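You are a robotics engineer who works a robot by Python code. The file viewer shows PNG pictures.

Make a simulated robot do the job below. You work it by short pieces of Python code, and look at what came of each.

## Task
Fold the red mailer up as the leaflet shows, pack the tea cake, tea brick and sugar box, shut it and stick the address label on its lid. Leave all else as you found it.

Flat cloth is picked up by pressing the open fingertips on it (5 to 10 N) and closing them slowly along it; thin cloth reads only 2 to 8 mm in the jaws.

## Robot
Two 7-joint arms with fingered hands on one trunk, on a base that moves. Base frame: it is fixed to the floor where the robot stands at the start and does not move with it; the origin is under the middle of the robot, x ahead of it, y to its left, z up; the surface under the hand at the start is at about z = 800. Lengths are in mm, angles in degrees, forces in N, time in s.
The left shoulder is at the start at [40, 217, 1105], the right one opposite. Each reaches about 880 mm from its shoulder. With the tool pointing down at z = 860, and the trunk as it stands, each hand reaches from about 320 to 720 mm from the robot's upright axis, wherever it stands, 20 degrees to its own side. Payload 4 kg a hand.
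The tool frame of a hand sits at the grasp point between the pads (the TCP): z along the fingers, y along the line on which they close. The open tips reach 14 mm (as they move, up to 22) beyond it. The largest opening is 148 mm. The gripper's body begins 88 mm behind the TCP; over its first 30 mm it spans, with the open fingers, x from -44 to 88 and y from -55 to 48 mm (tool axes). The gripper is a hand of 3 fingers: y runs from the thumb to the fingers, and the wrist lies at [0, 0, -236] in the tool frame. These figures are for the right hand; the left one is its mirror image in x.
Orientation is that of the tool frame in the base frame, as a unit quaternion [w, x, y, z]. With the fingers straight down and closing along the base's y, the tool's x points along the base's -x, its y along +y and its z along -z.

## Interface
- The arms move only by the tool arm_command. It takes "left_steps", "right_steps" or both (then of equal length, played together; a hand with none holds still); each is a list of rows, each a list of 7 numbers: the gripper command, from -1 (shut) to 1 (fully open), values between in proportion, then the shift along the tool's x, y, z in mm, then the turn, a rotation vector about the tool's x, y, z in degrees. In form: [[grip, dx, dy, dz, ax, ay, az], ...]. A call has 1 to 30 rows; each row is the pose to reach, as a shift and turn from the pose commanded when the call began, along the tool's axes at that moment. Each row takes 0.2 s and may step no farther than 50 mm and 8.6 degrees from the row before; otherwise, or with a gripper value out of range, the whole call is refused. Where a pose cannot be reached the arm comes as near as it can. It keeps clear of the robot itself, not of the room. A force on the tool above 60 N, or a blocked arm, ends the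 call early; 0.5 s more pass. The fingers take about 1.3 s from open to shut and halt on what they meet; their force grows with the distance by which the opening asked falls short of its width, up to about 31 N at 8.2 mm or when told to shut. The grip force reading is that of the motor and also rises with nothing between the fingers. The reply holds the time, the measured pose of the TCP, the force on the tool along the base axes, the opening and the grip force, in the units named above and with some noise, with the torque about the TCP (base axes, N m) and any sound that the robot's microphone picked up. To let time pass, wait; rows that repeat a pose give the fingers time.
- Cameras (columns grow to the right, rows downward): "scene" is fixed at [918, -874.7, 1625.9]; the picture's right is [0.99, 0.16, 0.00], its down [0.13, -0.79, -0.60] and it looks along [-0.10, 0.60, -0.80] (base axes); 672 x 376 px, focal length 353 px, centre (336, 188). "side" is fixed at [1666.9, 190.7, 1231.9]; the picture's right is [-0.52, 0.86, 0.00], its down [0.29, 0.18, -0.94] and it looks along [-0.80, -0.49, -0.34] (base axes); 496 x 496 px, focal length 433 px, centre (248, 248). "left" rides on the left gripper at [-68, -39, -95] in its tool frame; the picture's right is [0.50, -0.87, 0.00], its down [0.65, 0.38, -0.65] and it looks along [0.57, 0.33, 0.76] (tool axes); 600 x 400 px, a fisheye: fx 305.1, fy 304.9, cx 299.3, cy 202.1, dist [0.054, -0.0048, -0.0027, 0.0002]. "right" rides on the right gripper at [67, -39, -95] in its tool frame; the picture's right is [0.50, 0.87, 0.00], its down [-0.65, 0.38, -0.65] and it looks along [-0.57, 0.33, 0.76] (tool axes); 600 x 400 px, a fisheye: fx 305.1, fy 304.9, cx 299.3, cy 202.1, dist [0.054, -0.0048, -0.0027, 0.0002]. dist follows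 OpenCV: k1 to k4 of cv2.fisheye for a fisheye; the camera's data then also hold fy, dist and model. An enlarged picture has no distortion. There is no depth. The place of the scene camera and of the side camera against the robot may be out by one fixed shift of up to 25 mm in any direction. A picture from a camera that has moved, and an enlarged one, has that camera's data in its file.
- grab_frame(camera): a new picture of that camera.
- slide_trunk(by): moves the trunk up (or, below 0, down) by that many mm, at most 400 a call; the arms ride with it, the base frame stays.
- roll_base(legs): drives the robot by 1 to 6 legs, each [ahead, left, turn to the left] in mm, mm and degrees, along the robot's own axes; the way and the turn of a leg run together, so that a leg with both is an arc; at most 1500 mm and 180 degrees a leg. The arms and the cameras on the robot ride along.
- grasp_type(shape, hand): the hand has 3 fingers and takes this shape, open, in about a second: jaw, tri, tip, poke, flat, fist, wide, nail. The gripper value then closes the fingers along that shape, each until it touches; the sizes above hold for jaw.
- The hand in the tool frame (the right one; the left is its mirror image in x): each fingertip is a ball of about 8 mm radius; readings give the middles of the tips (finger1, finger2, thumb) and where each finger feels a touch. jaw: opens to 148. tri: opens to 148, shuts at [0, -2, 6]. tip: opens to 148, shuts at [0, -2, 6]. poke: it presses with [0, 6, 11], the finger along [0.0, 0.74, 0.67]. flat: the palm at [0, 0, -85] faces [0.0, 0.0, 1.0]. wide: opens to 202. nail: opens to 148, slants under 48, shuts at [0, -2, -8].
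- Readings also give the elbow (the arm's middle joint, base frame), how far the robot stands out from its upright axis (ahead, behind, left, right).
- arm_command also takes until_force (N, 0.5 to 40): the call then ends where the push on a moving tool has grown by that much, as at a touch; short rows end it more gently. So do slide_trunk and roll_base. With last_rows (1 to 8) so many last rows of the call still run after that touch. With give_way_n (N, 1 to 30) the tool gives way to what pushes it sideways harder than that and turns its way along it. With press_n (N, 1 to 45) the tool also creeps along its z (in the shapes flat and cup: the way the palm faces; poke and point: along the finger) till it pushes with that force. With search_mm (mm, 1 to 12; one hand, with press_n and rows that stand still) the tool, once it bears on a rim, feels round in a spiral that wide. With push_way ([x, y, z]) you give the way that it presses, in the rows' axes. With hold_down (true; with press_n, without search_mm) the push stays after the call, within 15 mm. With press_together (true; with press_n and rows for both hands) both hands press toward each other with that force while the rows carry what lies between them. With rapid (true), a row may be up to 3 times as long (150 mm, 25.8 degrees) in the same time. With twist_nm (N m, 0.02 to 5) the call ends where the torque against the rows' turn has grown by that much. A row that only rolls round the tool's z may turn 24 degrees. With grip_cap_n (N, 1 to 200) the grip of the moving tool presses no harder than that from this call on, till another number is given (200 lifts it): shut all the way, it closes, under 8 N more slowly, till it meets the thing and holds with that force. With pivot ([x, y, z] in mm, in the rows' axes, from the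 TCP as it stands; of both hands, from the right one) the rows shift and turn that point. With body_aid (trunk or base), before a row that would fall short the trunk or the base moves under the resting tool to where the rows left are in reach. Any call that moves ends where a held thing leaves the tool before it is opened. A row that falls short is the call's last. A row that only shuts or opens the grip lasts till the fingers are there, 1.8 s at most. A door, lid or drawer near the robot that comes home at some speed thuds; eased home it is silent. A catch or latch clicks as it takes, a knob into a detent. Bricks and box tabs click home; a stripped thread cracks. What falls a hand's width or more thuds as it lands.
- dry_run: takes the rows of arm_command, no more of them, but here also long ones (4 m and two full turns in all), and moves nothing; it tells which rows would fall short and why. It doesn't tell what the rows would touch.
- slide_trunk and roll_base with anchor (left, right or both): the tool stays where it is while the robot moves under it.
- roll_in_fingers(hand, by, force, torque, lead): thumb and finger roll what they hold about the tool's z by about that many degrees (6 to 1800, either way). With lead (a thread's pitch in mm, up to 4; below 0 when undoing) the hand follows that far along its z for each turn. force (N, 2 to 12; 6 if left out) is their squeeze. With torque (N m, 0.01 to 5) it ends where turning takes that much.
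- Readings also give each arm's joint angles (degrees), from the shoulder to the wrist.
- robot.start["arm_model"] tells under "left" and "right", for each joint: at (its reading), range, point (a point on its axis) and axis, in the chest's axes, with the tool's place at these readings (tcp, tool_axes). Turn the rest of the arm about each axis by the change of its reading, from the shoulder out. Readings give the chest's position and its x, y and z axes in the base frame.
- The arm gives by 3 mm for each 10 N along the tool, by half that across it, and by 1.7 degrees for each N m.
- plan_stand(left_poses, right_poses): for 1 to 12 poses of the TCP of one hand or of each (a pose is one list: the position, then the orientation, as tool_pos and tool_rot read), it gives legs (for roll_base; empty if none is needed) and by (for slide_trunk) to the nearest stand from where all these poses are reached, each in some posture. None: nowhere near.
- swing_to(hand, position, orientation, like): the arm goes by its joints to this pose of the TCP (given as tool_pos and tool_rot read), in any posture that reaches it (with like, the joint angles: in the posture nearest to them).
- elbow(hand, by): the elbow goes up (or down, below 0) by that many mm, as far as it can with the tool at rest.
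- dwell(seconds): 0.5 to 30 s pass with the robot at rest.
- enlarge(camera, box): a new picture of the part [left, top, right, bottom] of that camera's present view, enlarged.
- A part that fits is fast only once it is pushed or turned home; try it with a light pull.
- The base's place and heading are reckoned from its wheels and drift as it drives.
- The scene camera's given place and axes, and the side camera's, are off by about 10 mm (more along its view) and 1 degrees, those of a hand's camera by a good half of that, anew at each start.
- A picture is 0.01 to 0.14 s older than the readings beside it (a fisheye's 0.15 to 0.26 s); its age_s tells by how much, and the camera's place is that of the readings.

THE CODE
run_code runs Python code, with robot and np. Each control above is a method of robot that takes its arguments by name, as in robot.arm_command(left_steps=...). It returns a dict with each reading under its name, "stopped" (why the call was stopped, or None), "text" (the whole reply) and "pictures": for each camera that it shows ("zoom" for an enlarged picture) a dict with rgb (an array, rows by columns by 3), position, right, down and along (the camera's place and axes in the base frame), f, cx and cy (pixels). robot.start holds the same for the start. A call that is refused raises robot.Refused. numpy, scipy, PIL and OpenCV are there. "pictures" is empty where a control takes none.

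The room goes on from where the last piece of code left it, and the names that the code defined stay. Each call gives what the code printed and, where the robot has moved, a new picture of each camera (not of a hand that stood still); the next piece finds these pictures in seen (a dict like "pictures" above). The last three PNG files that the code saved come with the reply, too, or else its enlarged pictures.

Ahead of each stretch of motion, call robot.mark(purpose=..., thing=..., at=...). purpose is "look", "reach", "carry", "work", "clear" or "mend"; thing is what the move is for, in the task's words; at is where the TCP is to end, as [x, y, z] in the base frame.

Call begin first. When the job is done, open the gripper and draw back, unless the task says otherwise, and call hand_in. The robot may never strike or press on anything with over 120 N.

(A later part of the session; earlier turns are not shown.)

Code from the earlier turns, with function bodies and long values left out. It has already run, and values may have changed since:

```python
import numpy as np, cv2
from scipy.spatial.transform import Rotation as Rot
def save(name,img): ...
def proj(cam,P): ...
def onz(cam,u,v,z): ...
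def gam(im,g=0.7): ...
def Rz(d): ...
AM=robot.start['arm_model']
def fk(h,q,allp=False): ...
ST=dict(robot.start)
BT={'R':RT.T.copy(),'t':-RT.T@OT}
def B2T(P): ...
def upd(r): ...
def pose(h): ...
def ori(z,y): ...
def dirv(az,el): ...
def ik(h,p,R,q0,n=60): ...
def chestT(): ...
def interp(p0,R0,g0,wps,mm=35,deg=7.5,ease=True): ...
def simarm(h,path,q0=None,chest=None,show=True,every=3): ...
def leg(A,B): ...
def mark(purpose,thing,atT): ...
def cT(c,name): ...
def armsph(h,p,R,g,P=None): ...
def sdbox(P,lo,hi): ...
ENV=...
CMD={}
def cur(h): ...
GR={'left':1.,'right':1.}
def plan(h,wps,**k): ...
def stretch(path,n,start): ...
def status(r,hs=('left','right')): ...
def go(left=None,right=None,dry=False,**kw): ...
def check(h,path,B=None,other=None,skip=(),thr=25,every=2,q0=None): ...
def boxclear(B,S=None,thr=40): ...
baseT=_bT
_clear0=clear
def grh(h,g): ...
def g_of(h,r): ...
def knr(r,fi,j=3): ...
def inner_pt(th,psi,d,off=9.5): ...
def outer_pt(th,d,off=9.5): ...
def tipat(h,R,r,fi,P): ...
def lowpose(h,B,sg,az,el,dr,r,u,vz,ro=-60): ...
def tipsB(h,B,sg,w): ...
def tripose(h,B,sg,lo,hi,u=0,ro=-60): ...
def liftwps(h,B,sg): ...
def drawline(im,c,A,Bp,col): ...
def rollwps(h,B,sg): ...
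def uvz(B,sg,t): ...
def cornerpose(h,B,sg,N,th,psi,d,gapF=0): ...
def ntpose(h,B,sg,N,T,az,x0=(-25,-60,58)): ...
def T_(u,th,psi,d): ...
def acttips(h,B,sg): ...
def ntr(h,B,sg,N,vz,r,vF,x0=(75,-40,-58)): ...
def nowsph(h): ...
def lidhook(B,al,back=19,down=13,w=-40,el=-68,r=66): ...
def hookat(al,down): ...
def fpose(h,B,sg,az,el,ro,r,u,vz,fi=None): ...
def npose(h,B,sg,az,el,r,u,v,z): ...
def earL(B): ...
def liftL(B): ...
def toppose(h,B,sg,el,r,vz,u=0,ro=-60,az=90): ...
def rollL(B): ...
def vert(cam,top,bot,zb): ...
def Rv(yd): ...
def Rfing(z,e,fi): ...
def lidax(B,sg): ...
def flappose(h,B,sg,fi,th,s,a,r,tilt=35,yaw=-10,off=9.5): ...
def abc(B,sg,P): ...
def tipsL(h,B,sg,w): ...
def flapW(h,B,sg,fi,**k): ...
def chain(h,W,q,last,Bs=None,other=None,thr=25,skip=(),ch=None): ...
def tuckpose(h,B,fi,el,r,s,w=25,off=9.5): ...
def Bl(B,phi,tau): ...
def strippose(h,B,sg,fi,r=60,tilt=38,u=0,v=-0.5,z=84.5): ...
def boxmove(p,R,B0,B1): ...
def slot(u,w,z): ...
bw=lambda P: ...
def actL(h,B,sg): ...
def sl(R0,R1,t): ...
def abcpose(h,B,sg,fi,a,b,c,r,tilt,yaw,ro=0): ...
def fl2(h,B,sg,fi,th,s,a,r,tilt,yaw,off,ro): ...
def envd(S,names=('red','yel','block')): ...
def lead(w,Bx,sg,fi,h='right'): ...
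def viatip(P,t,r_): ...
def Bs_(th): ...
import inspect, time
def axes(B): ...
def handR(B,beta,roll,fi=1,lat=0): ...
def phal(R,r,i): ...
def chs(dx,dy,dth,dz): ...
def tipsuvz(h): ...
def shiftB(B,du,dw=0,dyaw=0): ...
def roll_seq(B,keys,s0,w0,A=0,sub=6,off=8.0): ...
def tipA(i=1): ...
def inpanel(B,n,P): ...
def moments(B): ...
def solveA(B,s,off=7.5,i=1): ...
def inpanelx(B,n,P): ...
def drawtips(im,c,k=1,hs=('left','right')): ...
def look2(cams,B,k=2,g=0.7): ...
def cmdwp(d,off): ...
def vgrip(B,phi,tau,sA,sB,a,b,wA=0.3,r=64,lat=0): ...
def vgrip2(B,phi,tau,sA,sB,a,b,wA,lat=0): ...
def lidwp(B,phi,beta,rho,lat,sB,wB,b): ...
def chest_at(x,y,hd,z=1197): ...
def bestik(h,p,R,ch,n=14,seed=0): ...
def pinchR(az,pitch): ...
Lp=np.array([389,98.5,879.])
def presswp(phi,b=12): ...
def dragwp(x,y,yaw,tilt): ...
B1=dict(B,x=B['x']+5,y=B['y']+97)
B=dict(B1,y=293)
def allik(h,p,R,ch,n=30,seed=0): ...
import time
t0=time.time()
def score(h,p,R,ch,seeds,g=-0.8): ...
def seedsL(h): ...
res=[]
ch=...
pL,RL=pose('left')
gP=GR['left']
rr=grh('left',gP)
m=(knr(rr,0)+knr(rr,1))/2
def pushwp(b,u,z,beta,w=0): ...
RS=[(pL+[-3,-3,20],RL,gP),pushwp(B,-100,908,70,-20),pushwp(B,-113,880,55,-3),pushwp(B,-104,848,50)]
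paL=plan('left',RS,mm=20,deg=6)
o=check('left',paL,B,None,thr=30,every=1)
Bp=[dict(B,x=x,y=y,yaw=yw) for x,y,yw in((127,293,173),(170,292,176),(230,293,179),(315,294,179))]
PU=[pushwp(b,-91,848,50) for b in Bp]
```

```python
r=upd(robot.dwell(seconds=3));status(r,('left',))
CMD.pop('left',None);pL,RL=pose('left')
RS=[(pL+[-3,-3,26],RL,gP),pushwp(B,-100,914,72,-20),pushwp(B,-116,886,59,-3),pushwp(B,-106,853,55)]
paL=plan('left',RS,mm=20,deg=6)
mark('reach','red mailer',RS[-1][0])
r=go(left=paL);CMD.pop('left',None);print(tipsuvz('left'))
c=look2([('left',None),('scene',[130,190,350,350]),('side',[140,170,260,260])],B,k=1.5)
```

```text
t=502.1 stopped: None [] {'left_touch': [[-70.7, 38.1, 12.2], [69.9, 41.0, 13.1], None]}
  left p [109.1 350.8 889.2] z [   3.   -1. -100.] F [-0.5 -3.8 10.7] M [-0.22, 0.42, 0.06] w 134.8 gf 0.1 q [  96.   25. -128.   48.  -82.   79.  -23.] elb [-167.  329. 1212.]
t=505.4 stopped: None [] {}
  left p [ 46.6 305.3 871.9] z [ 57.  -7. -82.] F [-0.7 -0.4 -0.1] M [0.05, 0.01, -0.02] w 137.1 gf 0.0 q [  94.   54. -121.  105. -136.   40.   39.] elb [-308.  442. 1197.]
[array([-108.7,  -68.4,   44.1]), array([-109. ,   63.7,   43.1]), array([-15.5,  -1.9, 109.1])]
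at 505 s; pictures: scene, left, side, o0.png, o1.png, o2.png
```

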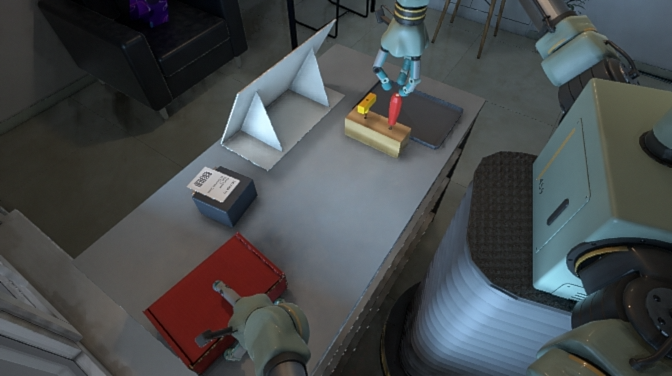

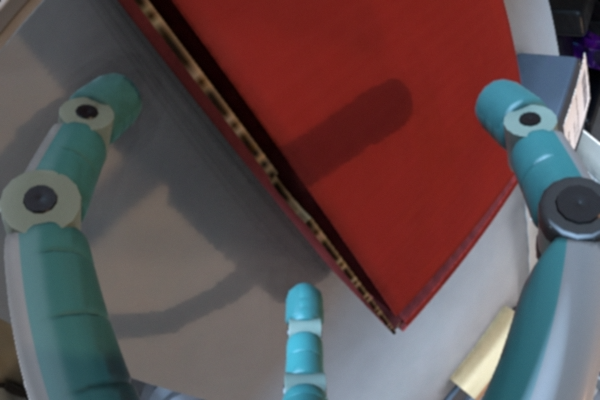

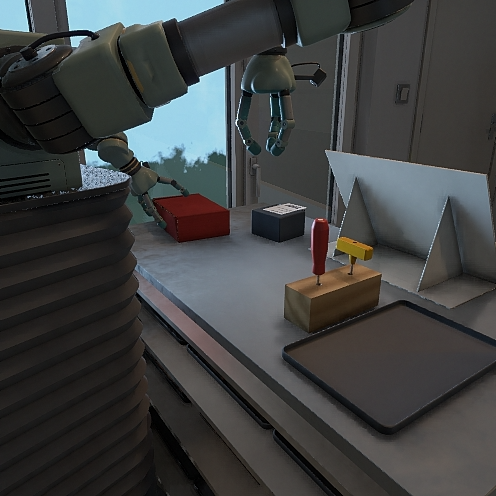

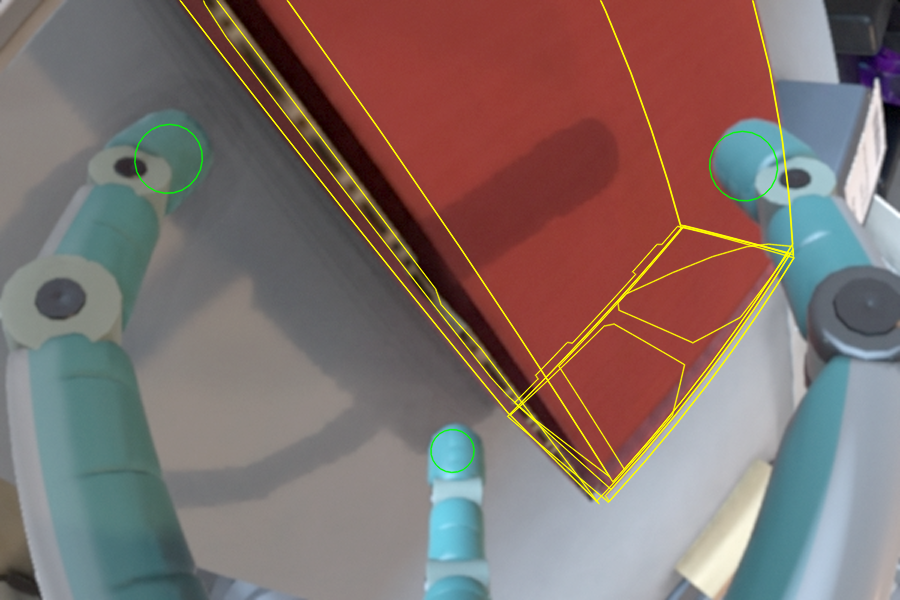

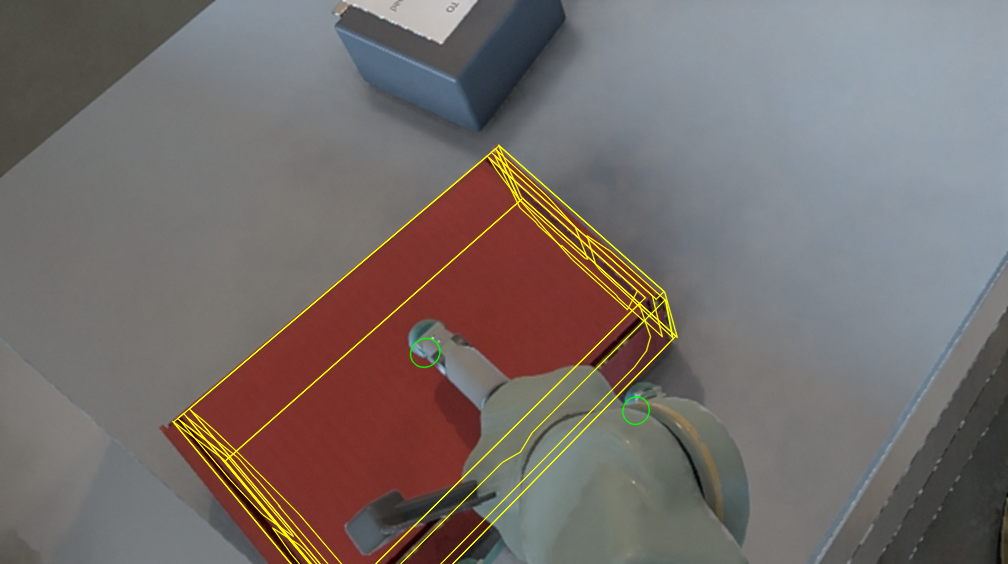

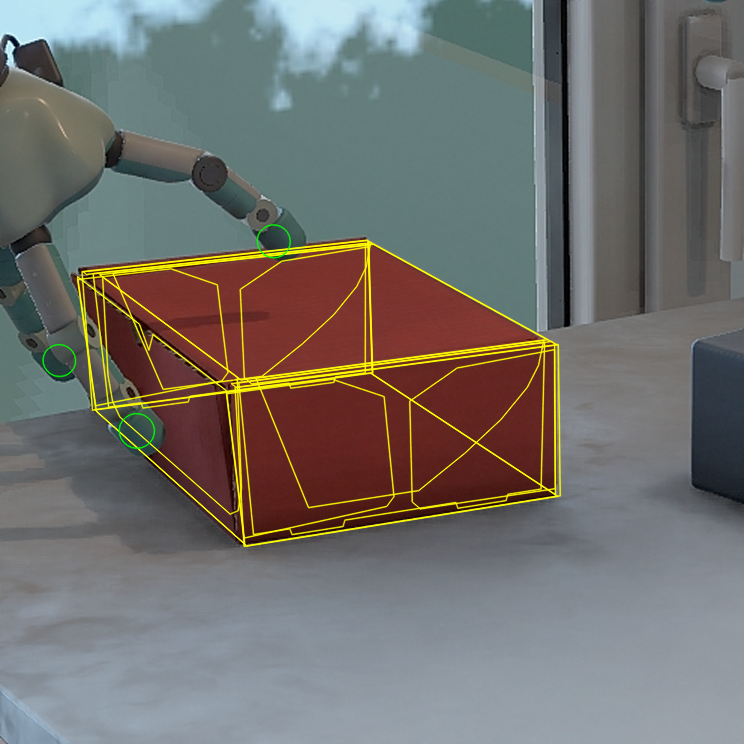

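```python
Bp=[dict(B,x=x,y=y,yaw=yw) for x,y,yw in((127,293,173),(165,291,176),(230,291,178.5),(315,292,179))]
PU=[pushwp(b,-92,848,55) for b in Bp]
pa1=plan('left',[PU[0]],mm=7,ease=False)
pa2=interp(*pa1[-1],PU[1:],mm=14,deg=3)
paL=pa1+pa2;print(len(paL))
mark('carry','red mailer',PU[-1][0])
r=go(left=paL);B1=Bp[-1]
c=look2([('left',None),('scene',[70,170,290,330]),('side',[170,165,310,255])],B1,k=1.5)
```

```text
18
t=509.8 stopped: None [] {'left_touch': [[-64.9, 32.0, 9.1], [65.9, 31.5, 9.8], None]}
  left p [253.5 292.9 874.9] z [ 57.  -1. -82.] F [-1.3  0.8 -0.1] M [-0.0, 0.01, 0.01] w 135.6 gf 0.0 q [  85.   22. -110.   46.  -96.   42.    1.] elb [-154.  302. 1160.]
at 510 s; pictures: scene, left, side, o0.png, o1.png, o2.png
```

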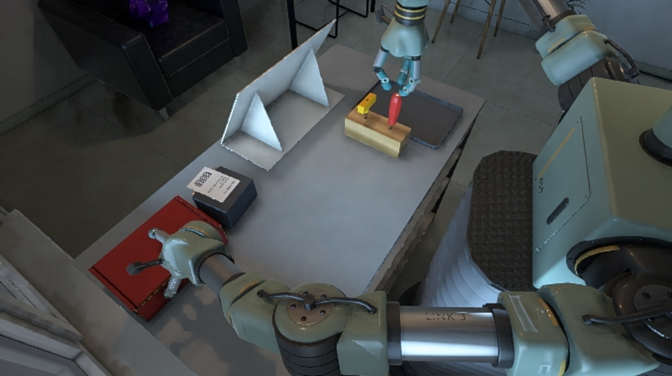

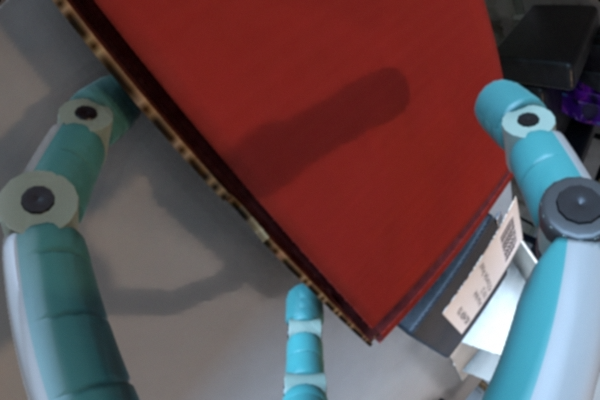

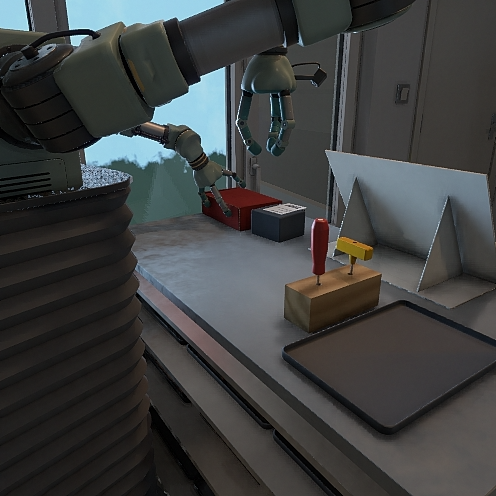

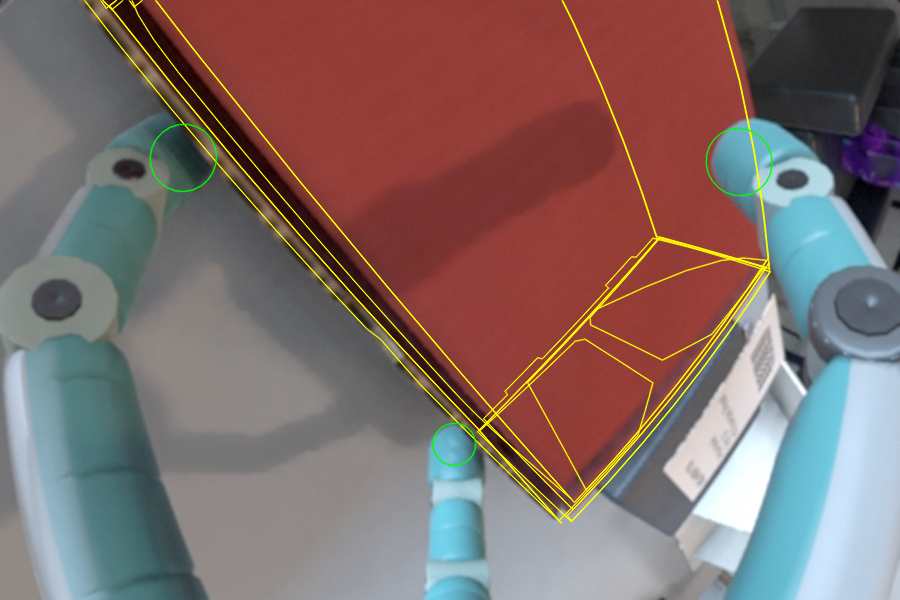

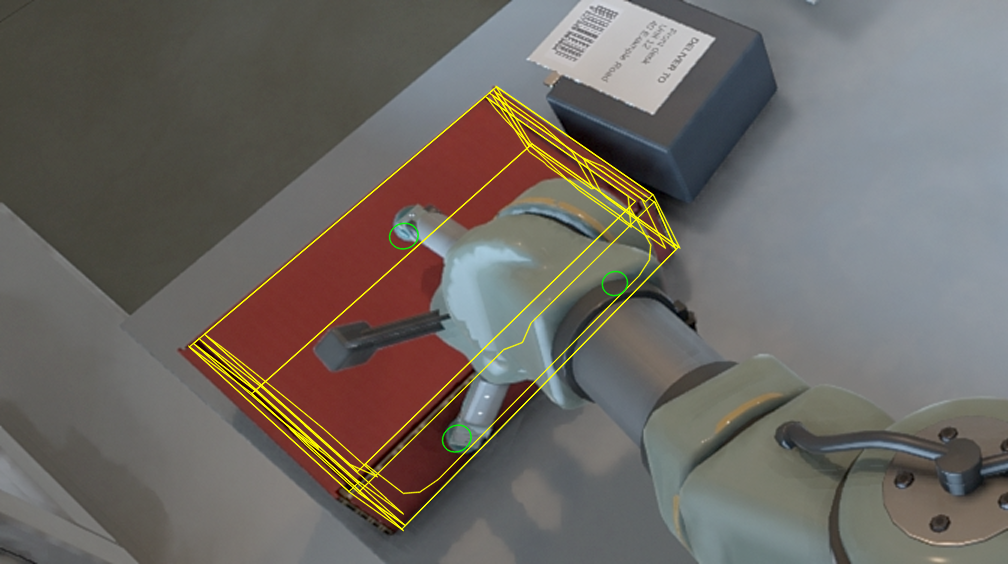

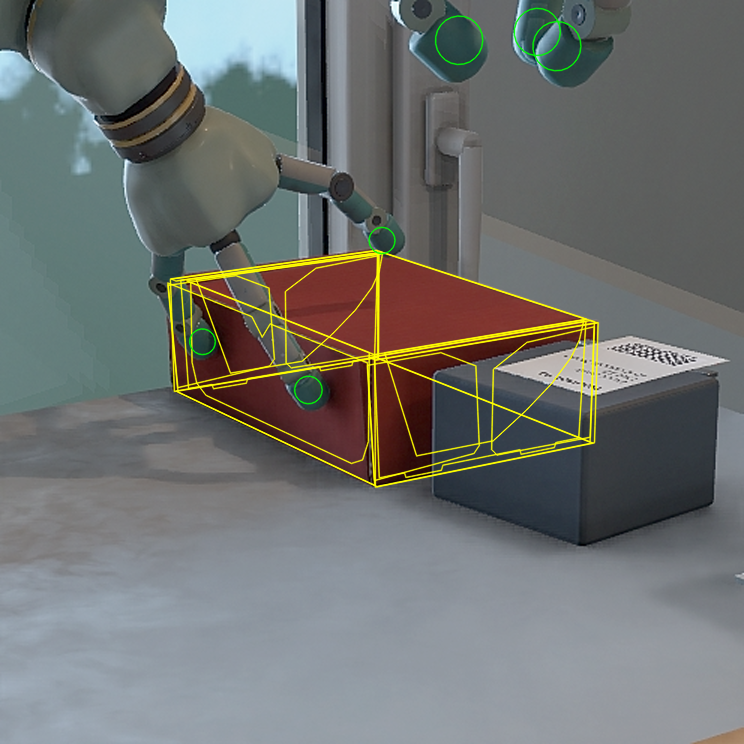

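```python
B=dict(B1,y=295);cp,cR=chestT();C2T=lambda v:cp+cR@np.array(v,float)
pL,RL,_=cur('left');pR,RR,_=cur('right')
RLd=Rz(15)@RL
LW=[(pL+[-28,0,14],RL,gP),(np.array([120,270,985.]),sl(RL,RLd,0.4),g_of('left',50)),(C2T([470,200,-60]),RLd,g_of('left',25))]
paL=plan('left',LW,mm=40);o=check('left',paL,B,None,thr=40,every=2)
hd=baseT()[2]
RRd=Rot.from_rotvec(Rz(hd)@np.array([0,-np.radians(15),0])).as_matrix()@RR;print(RRd[:,2])
RW=[(C2T([570,-130,-55]),RRd,g_of('right',20))]
paR=plan('right',RW,mm=30);o2=check('right',paR,B,armsph('left',*paL[-1],o[-1][2]),thr=80,every=2)
print(cR.T@(o[-1][2][3]-cp),cR.T@(o2[-1][2][3]-cp))
```

```text
0 [231. 293. 884.] [  87.   25. -113.   55. -100.   41.    9.] elb [-166.  324. 1171.]  front/tip2:21 tuck/tip1:29 lid/tip1:34
2 [175. 287. 928.] [  98.   34. -120.   80. -116.   44.   33.] elb [-205.  369. 1226.]  
4 [125. 271. 981.] [ 107.   40. -122.   97. -125.   53.   45.] elb [-238.  390. 1270.]  
6 [  74.  255. 1029.] [ 116.   44. -122.  111. -128.   62.   52.] elb [-270.  401. 1307.]  
8 [  23.  235. 1078.] [ 125.   46. -122.  122. -128.   72.   57.] elb [-298.  403. 1341.]  
10 [ -26.  211. 1126.] [ 134.   46. -119.  131. -123.   80.   61.] elb [-323.  397. 1376.]  
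11 [ -36.  205. 1136.] [ 135.   46. -118.  132. -122.   82.   62.] elb [-328.  394. 1384.]  
[ 0.2  0.1 -1. ]
0 [  31. -227. 1117.] [ 120.   49. -101.  113. -106.  113.    7.] elb [ -54. -495. 1325.]  
2 [  68. -183. 1124.] [ 118.   42. -100.  106. -108.  110.    8.] elb [ -36. -455. 1332.]  
4 [ 104. -139. 1131.] [ 117.   35.  -99.   98. -110.  107.    8.] elb [ -22. -414. 1337.]  
6 [ 141.  -95. 1139.] [ 116.   28.  -99.   89. -113.  104.    8.] elb [ -12. -371. 1339.]  
7 [ 148.  -86. 1140.] [ 115.   27.  -99.   87. -113.  104.    7.] elb [ -10. -362. 1339.]  
[237.5 459.8 186.9] [ 343.2 -354.1  143. ]
at 510 s; pictures: none, as the robot has not moved
```

```python
RW=[(C2T([615,-55,-50]),RRd,g_of('right',20))]
paR=plan('right',RW,mm=30);o2=check('right',paR,B,armsph('left',*paL[-1],o[-1][2]),thr=80,every=20);print(cR.T@(o2[-1][2][3]-cp))
# keep the two hands apart during the move
oL=simarm('left',paL,show=False);pR2=stretch(paR,len(paL),cur('right'));oR=simarm('right',pR2,show=False)
print([_clear0(armsph('left',*a,x[2]),None,armsph('right',*b,y[2]),('table','disp'),120) for a,x,b,y in zip(paL,oL,pR2,oR)][::2])
mark('clear','red mailer',LW[-1][0])
r=go(left=paL,right=paR)
cp,cR=chestT();print([cR.T@(B2T(ST[h+'_elbow'])-cp) for h in('left','right')],[k for k in ST if 'out' in k],[ST[k] for k in ST if 'out' in k],baseT())
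```

```text
0 [  29. -226. 1117.] [ 120.   48. -101.  113. -106.  114.    7.] elb [ -54. -493. 1325.]  
10 [ 171.   -2. 1145.] [ 113.   12. -100.   68. -112.  104.    2.] elb [  -9. -268. 1338.]  
[ 369.7 -263.7  142.6]
['wall/cam:119', 'wall/elbow:110', 'wall/elbow:118', 'window/elbow:112', 'window/elbow:110', 'window/elbow:116']
t=513.6 stopped: None [] {}
  left p [ -36.4  202.6 1136.4] z [ 56.  14. -82.] F [-0.3 -0.   0.7] M [0.02, -0.01, 0.0] w 33.6 gf 0.0 q [ 136.   45. -118.  133. -123.   82.   63.] elb [-327.  394. 1389.]
  right p [ 170.4   -1.9 1143. ] z [ 25.   6. -97.] F [-0.5  0.2 -0.2] M [0.0, -0.01, 0.01] w 24.2 gf 0.0 q [ 114.   13. -100.   70. -112.  104.    4.] elb [ -10. -269. 1341.]
[array([238. , 457.8, 189.6]), array([ 367.8, -265.6,  141.7])] ['stands out', "left joints allow a turn about the tool's z of", "right joints allow a turn about the tool's z of"] [[672.0, 276.0, 534.0, 340.0], [250.0, -150.0], [190.0, -170.0]] [-441.1 -110.5   15.5]
at 514 s; pictures: scene, right, left, side
```

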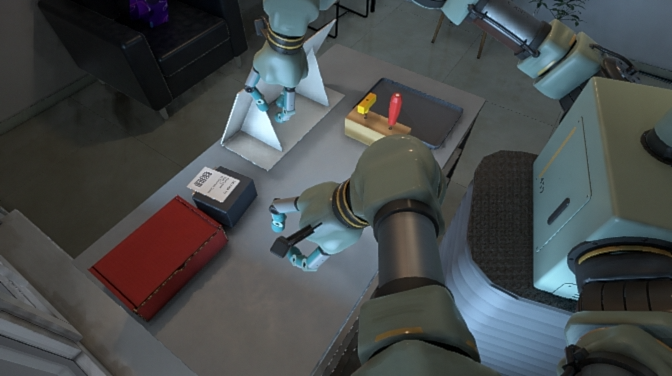

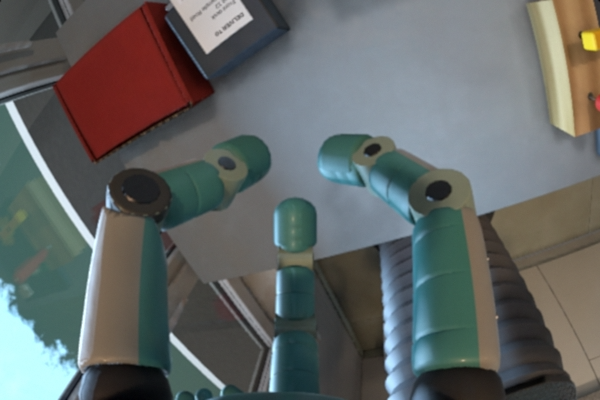

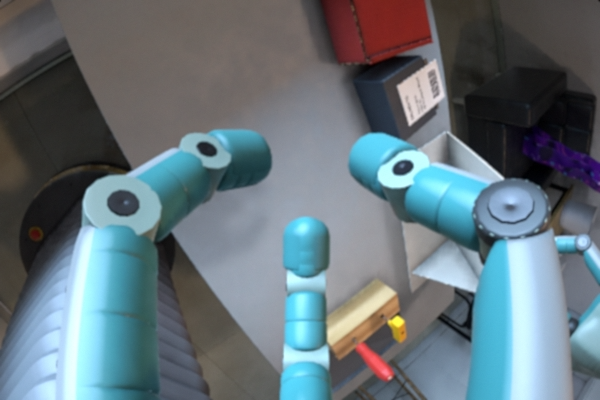

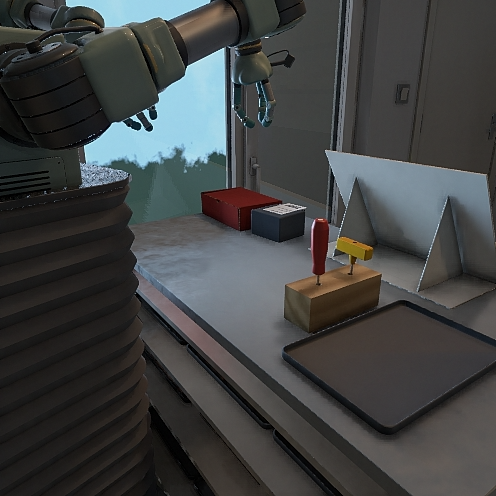

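```python
b=baseT();route=[tuple(b),(-565,-300,0),(-565,-735,0),(-160,-1135,90),(512,-1135,90),(905,-735,180)]
legs=[leg(a,c_) for a,c_ in zip(route[:-1],route[1:])];print(legs)
mark('reach','address label',np.array([520,110,960.]))
r=upd(robot.roll_base(legs=legs));CMD.clear();status(r);print(baseT())
c=look2([('scene',None),('side',None)],B,k=1.5)
```

```text
[[-148.7, -171.7, -15.46], [0.0, -435.0, 0.0], [3.9, -632.2, 90.0], [0.0, -672.0, 0.0], [5.5, -622.8, 90.0]]
t=528.4 stopped: None [] {}
  left p [ 440.3 -983.  1135.3] z [-58.   1. -82.] F [-0.3 -1.4 -0.1] M [0.0, 0.01, -0.02] w 33.6 gf 0.0 q [ 136.   45. -118.  133. -123.   82.   63.] elb [  673. -1243.  1389.]
  right p [ 292.7 -731.8 1143.8] z [-26.   0. -97.] F [ 0.5 -0.3  0.4] M [0.02, 0.0, 0.03] w 24.2 gf 0.0 q [ 114.   13. -100.   70. -112.  104.    4.] elb [ 534. -519. 1344.]
[ 913.6 -787.9 -179.9]
at 528 s; pictures: scene, right, left, side, o0.png, o1.png
```

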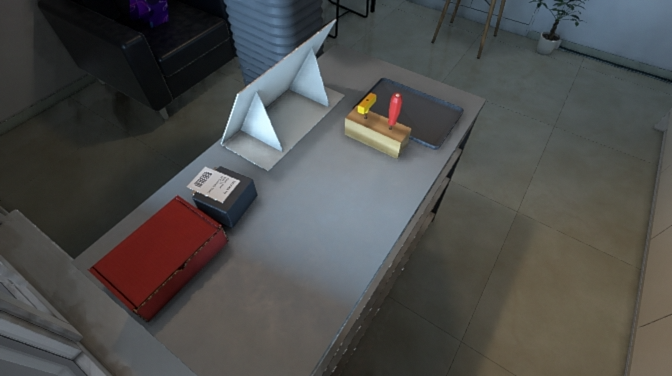

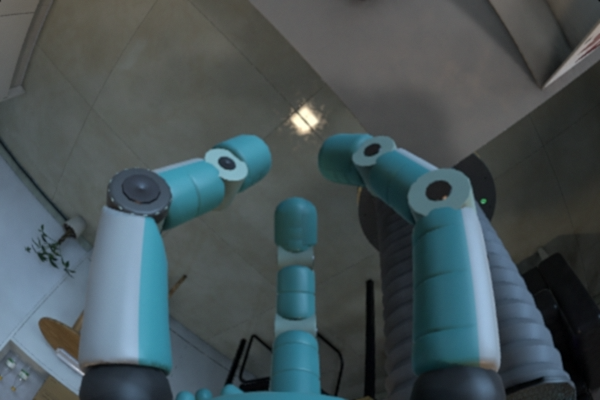

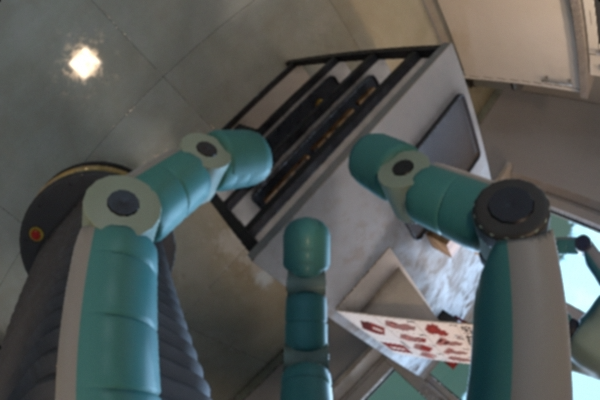

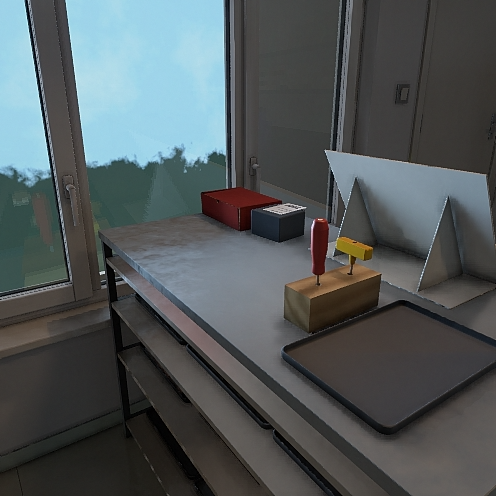

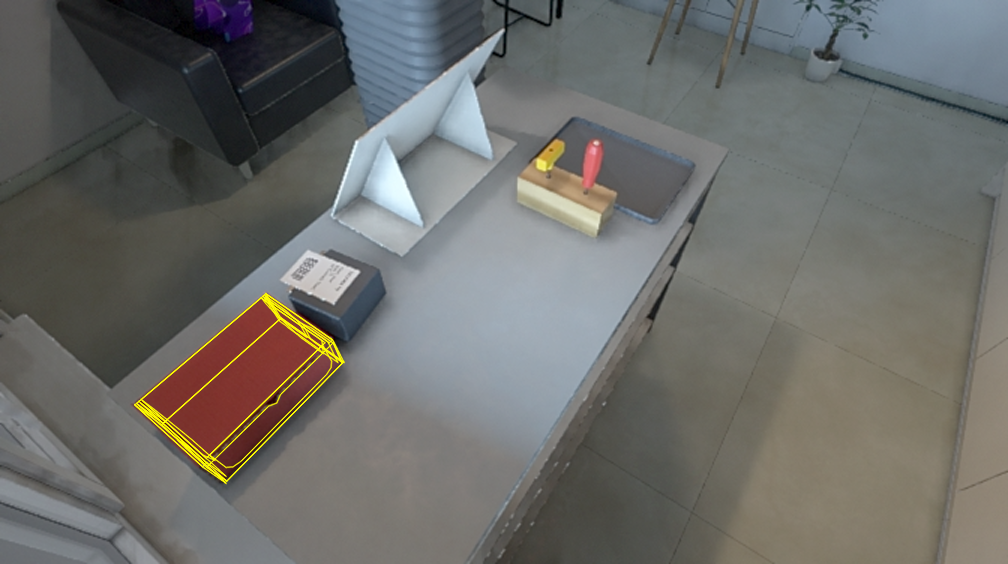

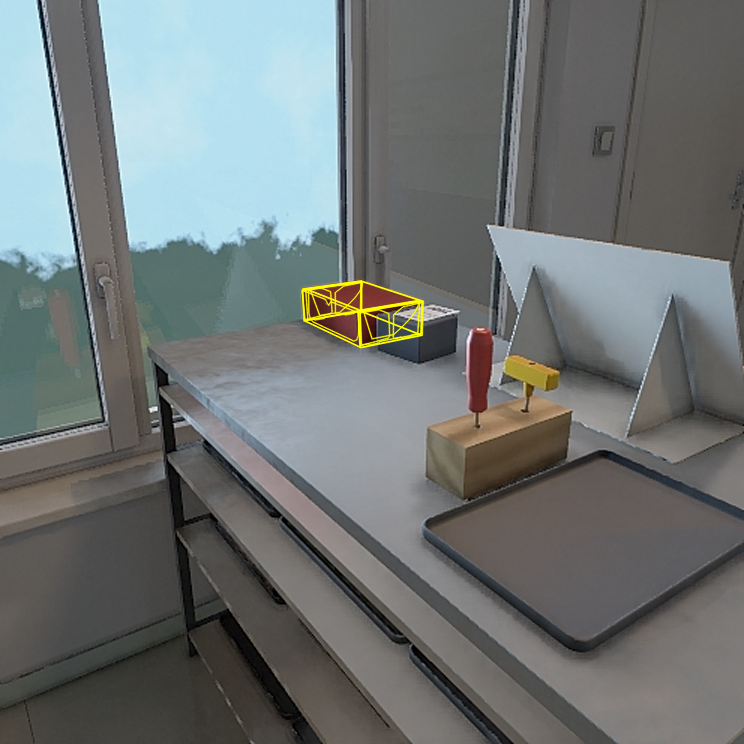

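```python
cl=cT(seen['left'],'left');cr=cT(seen['right'],'right')
print(onz(cl,449,43,800).round(),onz(cl,251,259,800).round())
print([onz(cr,u,v,800).round() for u,v in((250,0),(300,55),(360,130),(490,148),(560,95))])
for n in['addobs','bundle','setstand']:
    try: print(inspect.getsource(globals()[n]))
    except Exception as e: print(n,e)
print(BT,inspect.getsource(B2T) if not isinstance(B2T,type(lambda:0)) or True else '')
im=cv2.resize(gam(seen['left']['rgb'],0.7),None,fx=2,fy=2,interpolation=cv2.INTER_CUBIC)
def drawT(im,c,k,pts,col=(255,255,0),closed=True):
    p=np.array(pts,float);n=len(p);Q=np.vstack([p[i]+(p[(i+1)%n]-p[i])*np.linspace(0,1,20)[:,None] for i in range(n if closed else n-1)])
    cv2.polylines(im,[((proj(c,Q)+.5)*k*16-8).astype(np.int32)],closed,col,1,cv2.LINE_AA,4);return im
TB=[(-122,-735,800),(512,-735,800),(512,430,800),(-122,430,800)]
save('a.png',drawT(np.ascontiguousarray(im),cl,2,TB))
```

```text
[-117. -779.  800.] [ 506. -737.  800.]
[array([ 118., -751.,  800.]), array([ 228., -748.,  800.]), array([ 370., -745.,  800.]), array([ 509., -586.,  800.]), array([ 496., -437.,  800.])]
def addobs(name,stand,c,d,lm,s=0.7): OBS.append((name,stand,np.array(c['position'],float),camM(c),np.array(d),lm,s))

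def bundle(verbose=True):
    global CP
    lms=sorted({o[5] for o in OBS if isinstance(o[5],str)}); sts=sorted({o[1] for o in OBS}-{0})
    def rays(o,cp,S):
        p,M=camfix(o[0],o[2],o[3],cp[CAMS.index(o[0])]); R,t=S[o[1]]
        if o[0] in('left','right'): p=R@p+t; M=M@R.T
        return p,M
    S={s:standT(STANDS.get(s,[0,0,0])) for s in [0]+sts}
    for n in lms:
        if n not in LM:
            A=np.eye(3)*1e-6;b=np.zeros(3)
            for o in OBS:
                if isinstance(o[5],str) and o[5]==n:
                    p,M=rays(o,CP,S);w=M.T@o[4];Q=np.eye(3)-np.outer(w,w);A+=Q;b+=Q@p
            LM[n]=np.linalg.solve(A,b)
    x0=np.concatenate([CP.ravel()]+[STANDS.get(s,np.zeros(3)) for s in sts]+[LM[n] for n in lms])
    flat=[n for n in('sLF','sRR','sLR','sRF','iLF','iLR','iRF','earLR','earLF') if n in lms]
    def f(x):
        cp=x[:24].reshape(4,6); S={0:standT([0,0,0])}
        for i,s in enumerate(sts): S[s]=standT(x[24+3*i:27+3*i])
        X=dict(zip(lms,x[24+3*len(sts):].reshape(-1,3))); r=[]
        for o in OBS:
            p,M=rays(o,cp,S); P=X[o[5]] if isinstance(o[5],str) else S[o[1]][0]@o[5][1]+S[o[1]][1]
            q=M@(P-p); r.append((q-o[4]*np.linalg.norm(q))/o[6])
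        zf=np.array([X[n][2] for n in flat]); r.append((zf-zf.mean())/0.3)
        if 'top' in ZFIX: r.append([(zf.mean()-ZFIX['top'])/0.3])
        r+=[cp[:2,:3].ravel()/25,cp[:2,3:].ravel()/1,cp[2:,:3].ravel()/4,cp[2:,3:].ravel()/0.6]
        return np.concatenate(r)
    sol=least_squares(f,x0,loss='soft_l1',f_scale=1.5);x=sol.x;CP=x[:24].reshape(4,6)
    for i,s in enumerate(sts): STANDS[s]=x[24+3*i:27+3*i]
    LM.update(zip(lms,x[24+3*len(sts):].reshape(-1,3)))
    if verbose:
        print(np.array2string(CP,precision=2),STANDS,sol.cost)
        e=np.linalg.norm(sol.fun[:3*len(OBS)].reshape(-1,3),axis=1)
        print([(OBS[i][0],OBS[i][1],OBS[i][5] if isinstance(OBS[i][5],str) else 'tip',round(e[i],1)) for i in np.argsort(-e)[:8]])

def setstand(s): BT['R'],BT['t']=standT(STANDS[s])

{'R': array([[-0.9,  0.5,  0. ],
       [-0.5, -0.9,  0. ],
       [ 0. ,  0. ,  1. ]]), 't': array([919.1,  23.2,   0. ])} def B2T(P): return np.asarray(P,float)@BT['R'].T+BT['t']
at 528 s; pictures: a.png
```

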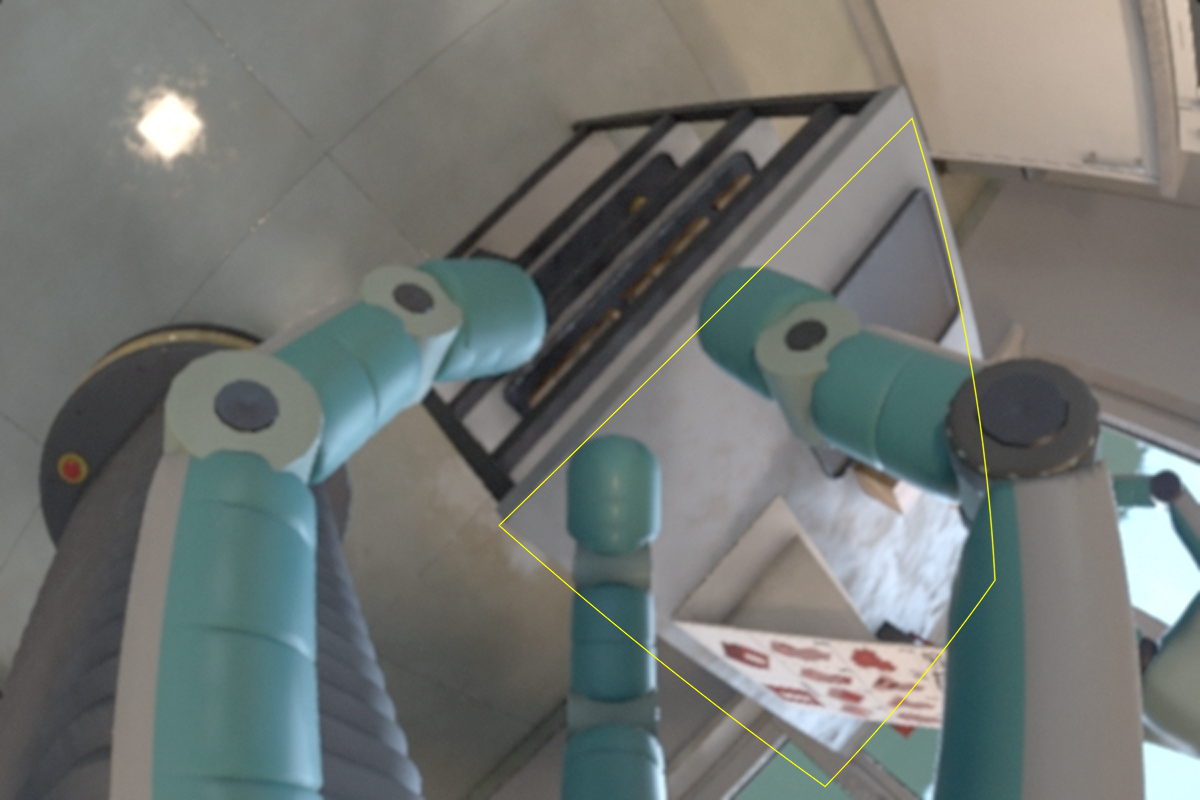

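```python
def reBT(dth,c_app,c_true):
    D=Rz(dth);BT['t']=D@(BT['t']-np.array([c_app[0],c_app[1],0.]))+np.array([c_true[0],c_true[1],0.]);BT['R']=D@BT['R'];CMD.clear()
reBT(-3,(507,-740),(512,-735));b=baseT();print(b)
lg=leg(tuple(b),(930,85,170));print(lg)
mark('reach','address label',np.array([520,110,960.]))
r=upd(robot.roll_base(legs=[lg]));CMD.clear();status(r);print(baseT())
c=look2([('scene',[60,20,300,330]),('left',None),('right',None)],B,k=1.6)
```

```text
[ 915.5 -804.2 -182.9]
[85.9, -885.7, -7.06]
t=533.3 stopped: None [] {}
  left p [ 424.3  -24.4 1135.7] z [-57.  10. -82.] F [ 1.  -0.1 -0.2] M [-0.03, -0.01, -0.01] w 33.6 gf 0.1 q [ 136.   45. -118.  133. -123.   82.   63.] elb [ 611. -315. 1388.]
  right p [ 319.6  246.8 1144.4] z [-26.   4. -97.] F [0.1 0.3 0.5] M [0.03, 0.01, 0.0] w 24.2 gf 0.1 q [ 114.   13. -100.   70. -112.  104.    4.] elb [ 596.  420. 1341.]
[ 919.8   98.4 -188.8]
at 533 s; pictures: scene, right, left, side, o0.png, o1.png, o2.png
```

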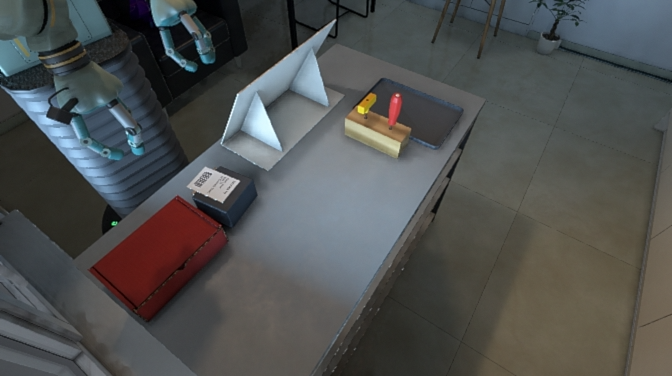

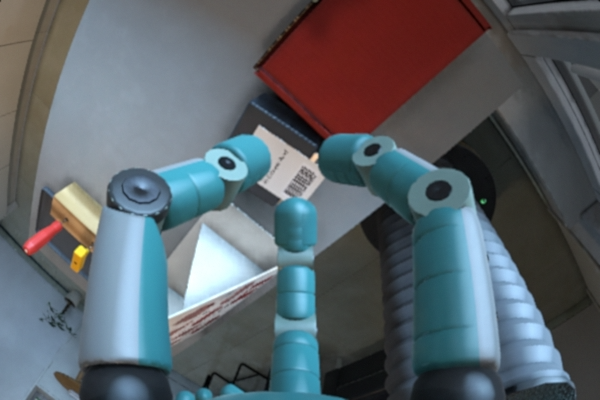

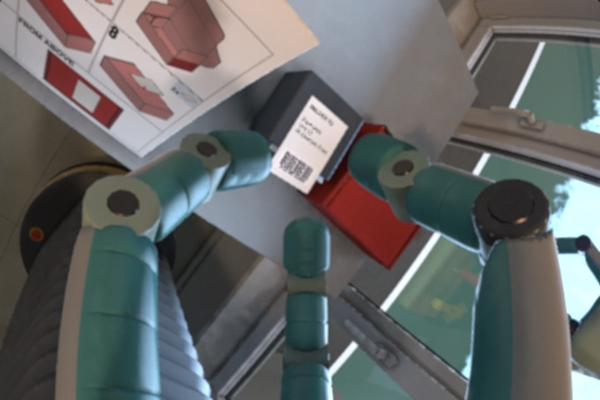

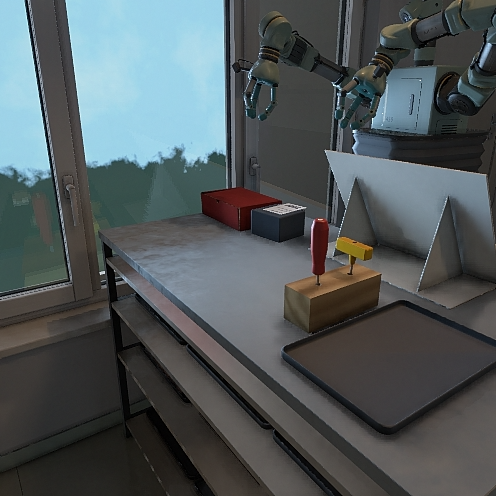

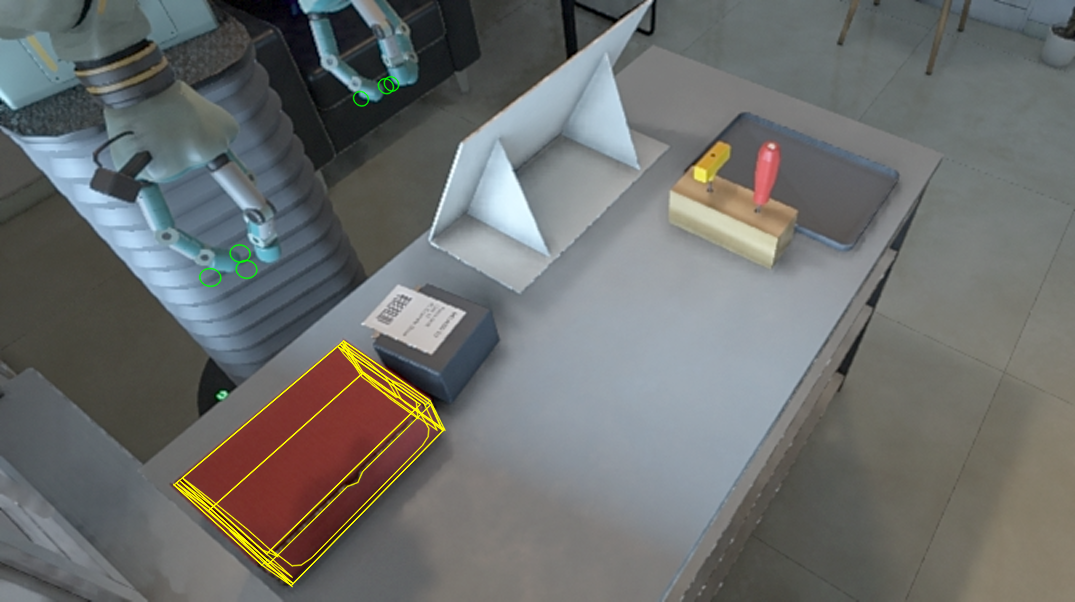

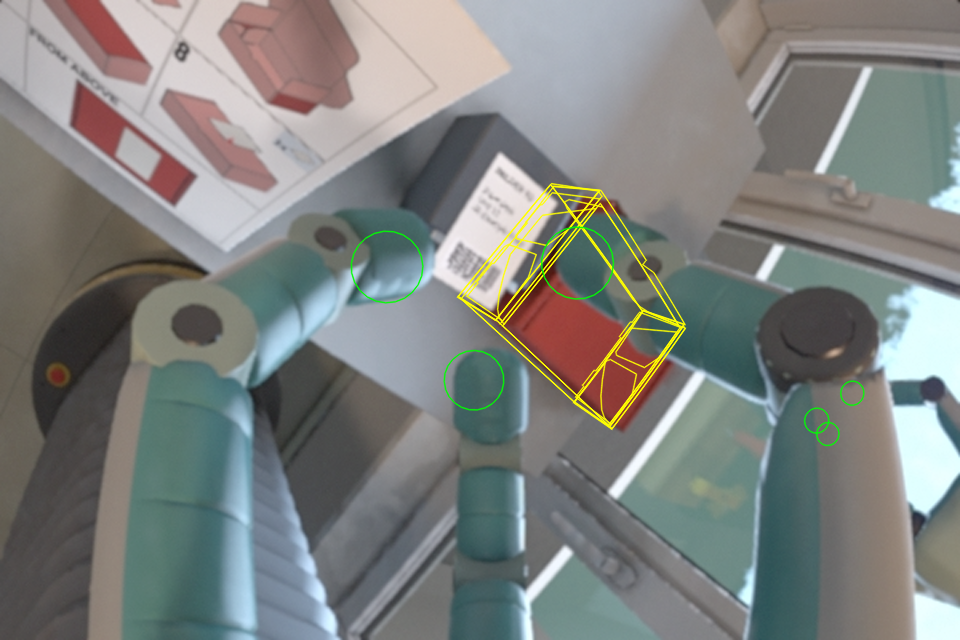

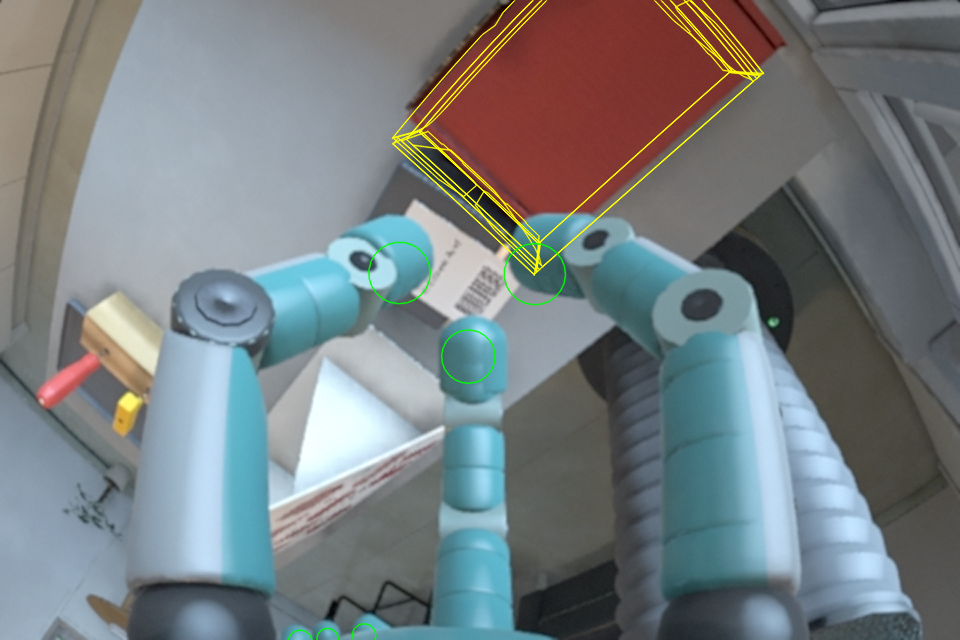

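```python
c=look2([('left',[20,20,210,150]),('left',[250,60,400,210]),('scene',[175,155,265,235])],None,k=1.5,g=0.85)
cA,cB,cC=c
```

```text
at 533 s; pictures: o0.png, o1.png, o2.png
```

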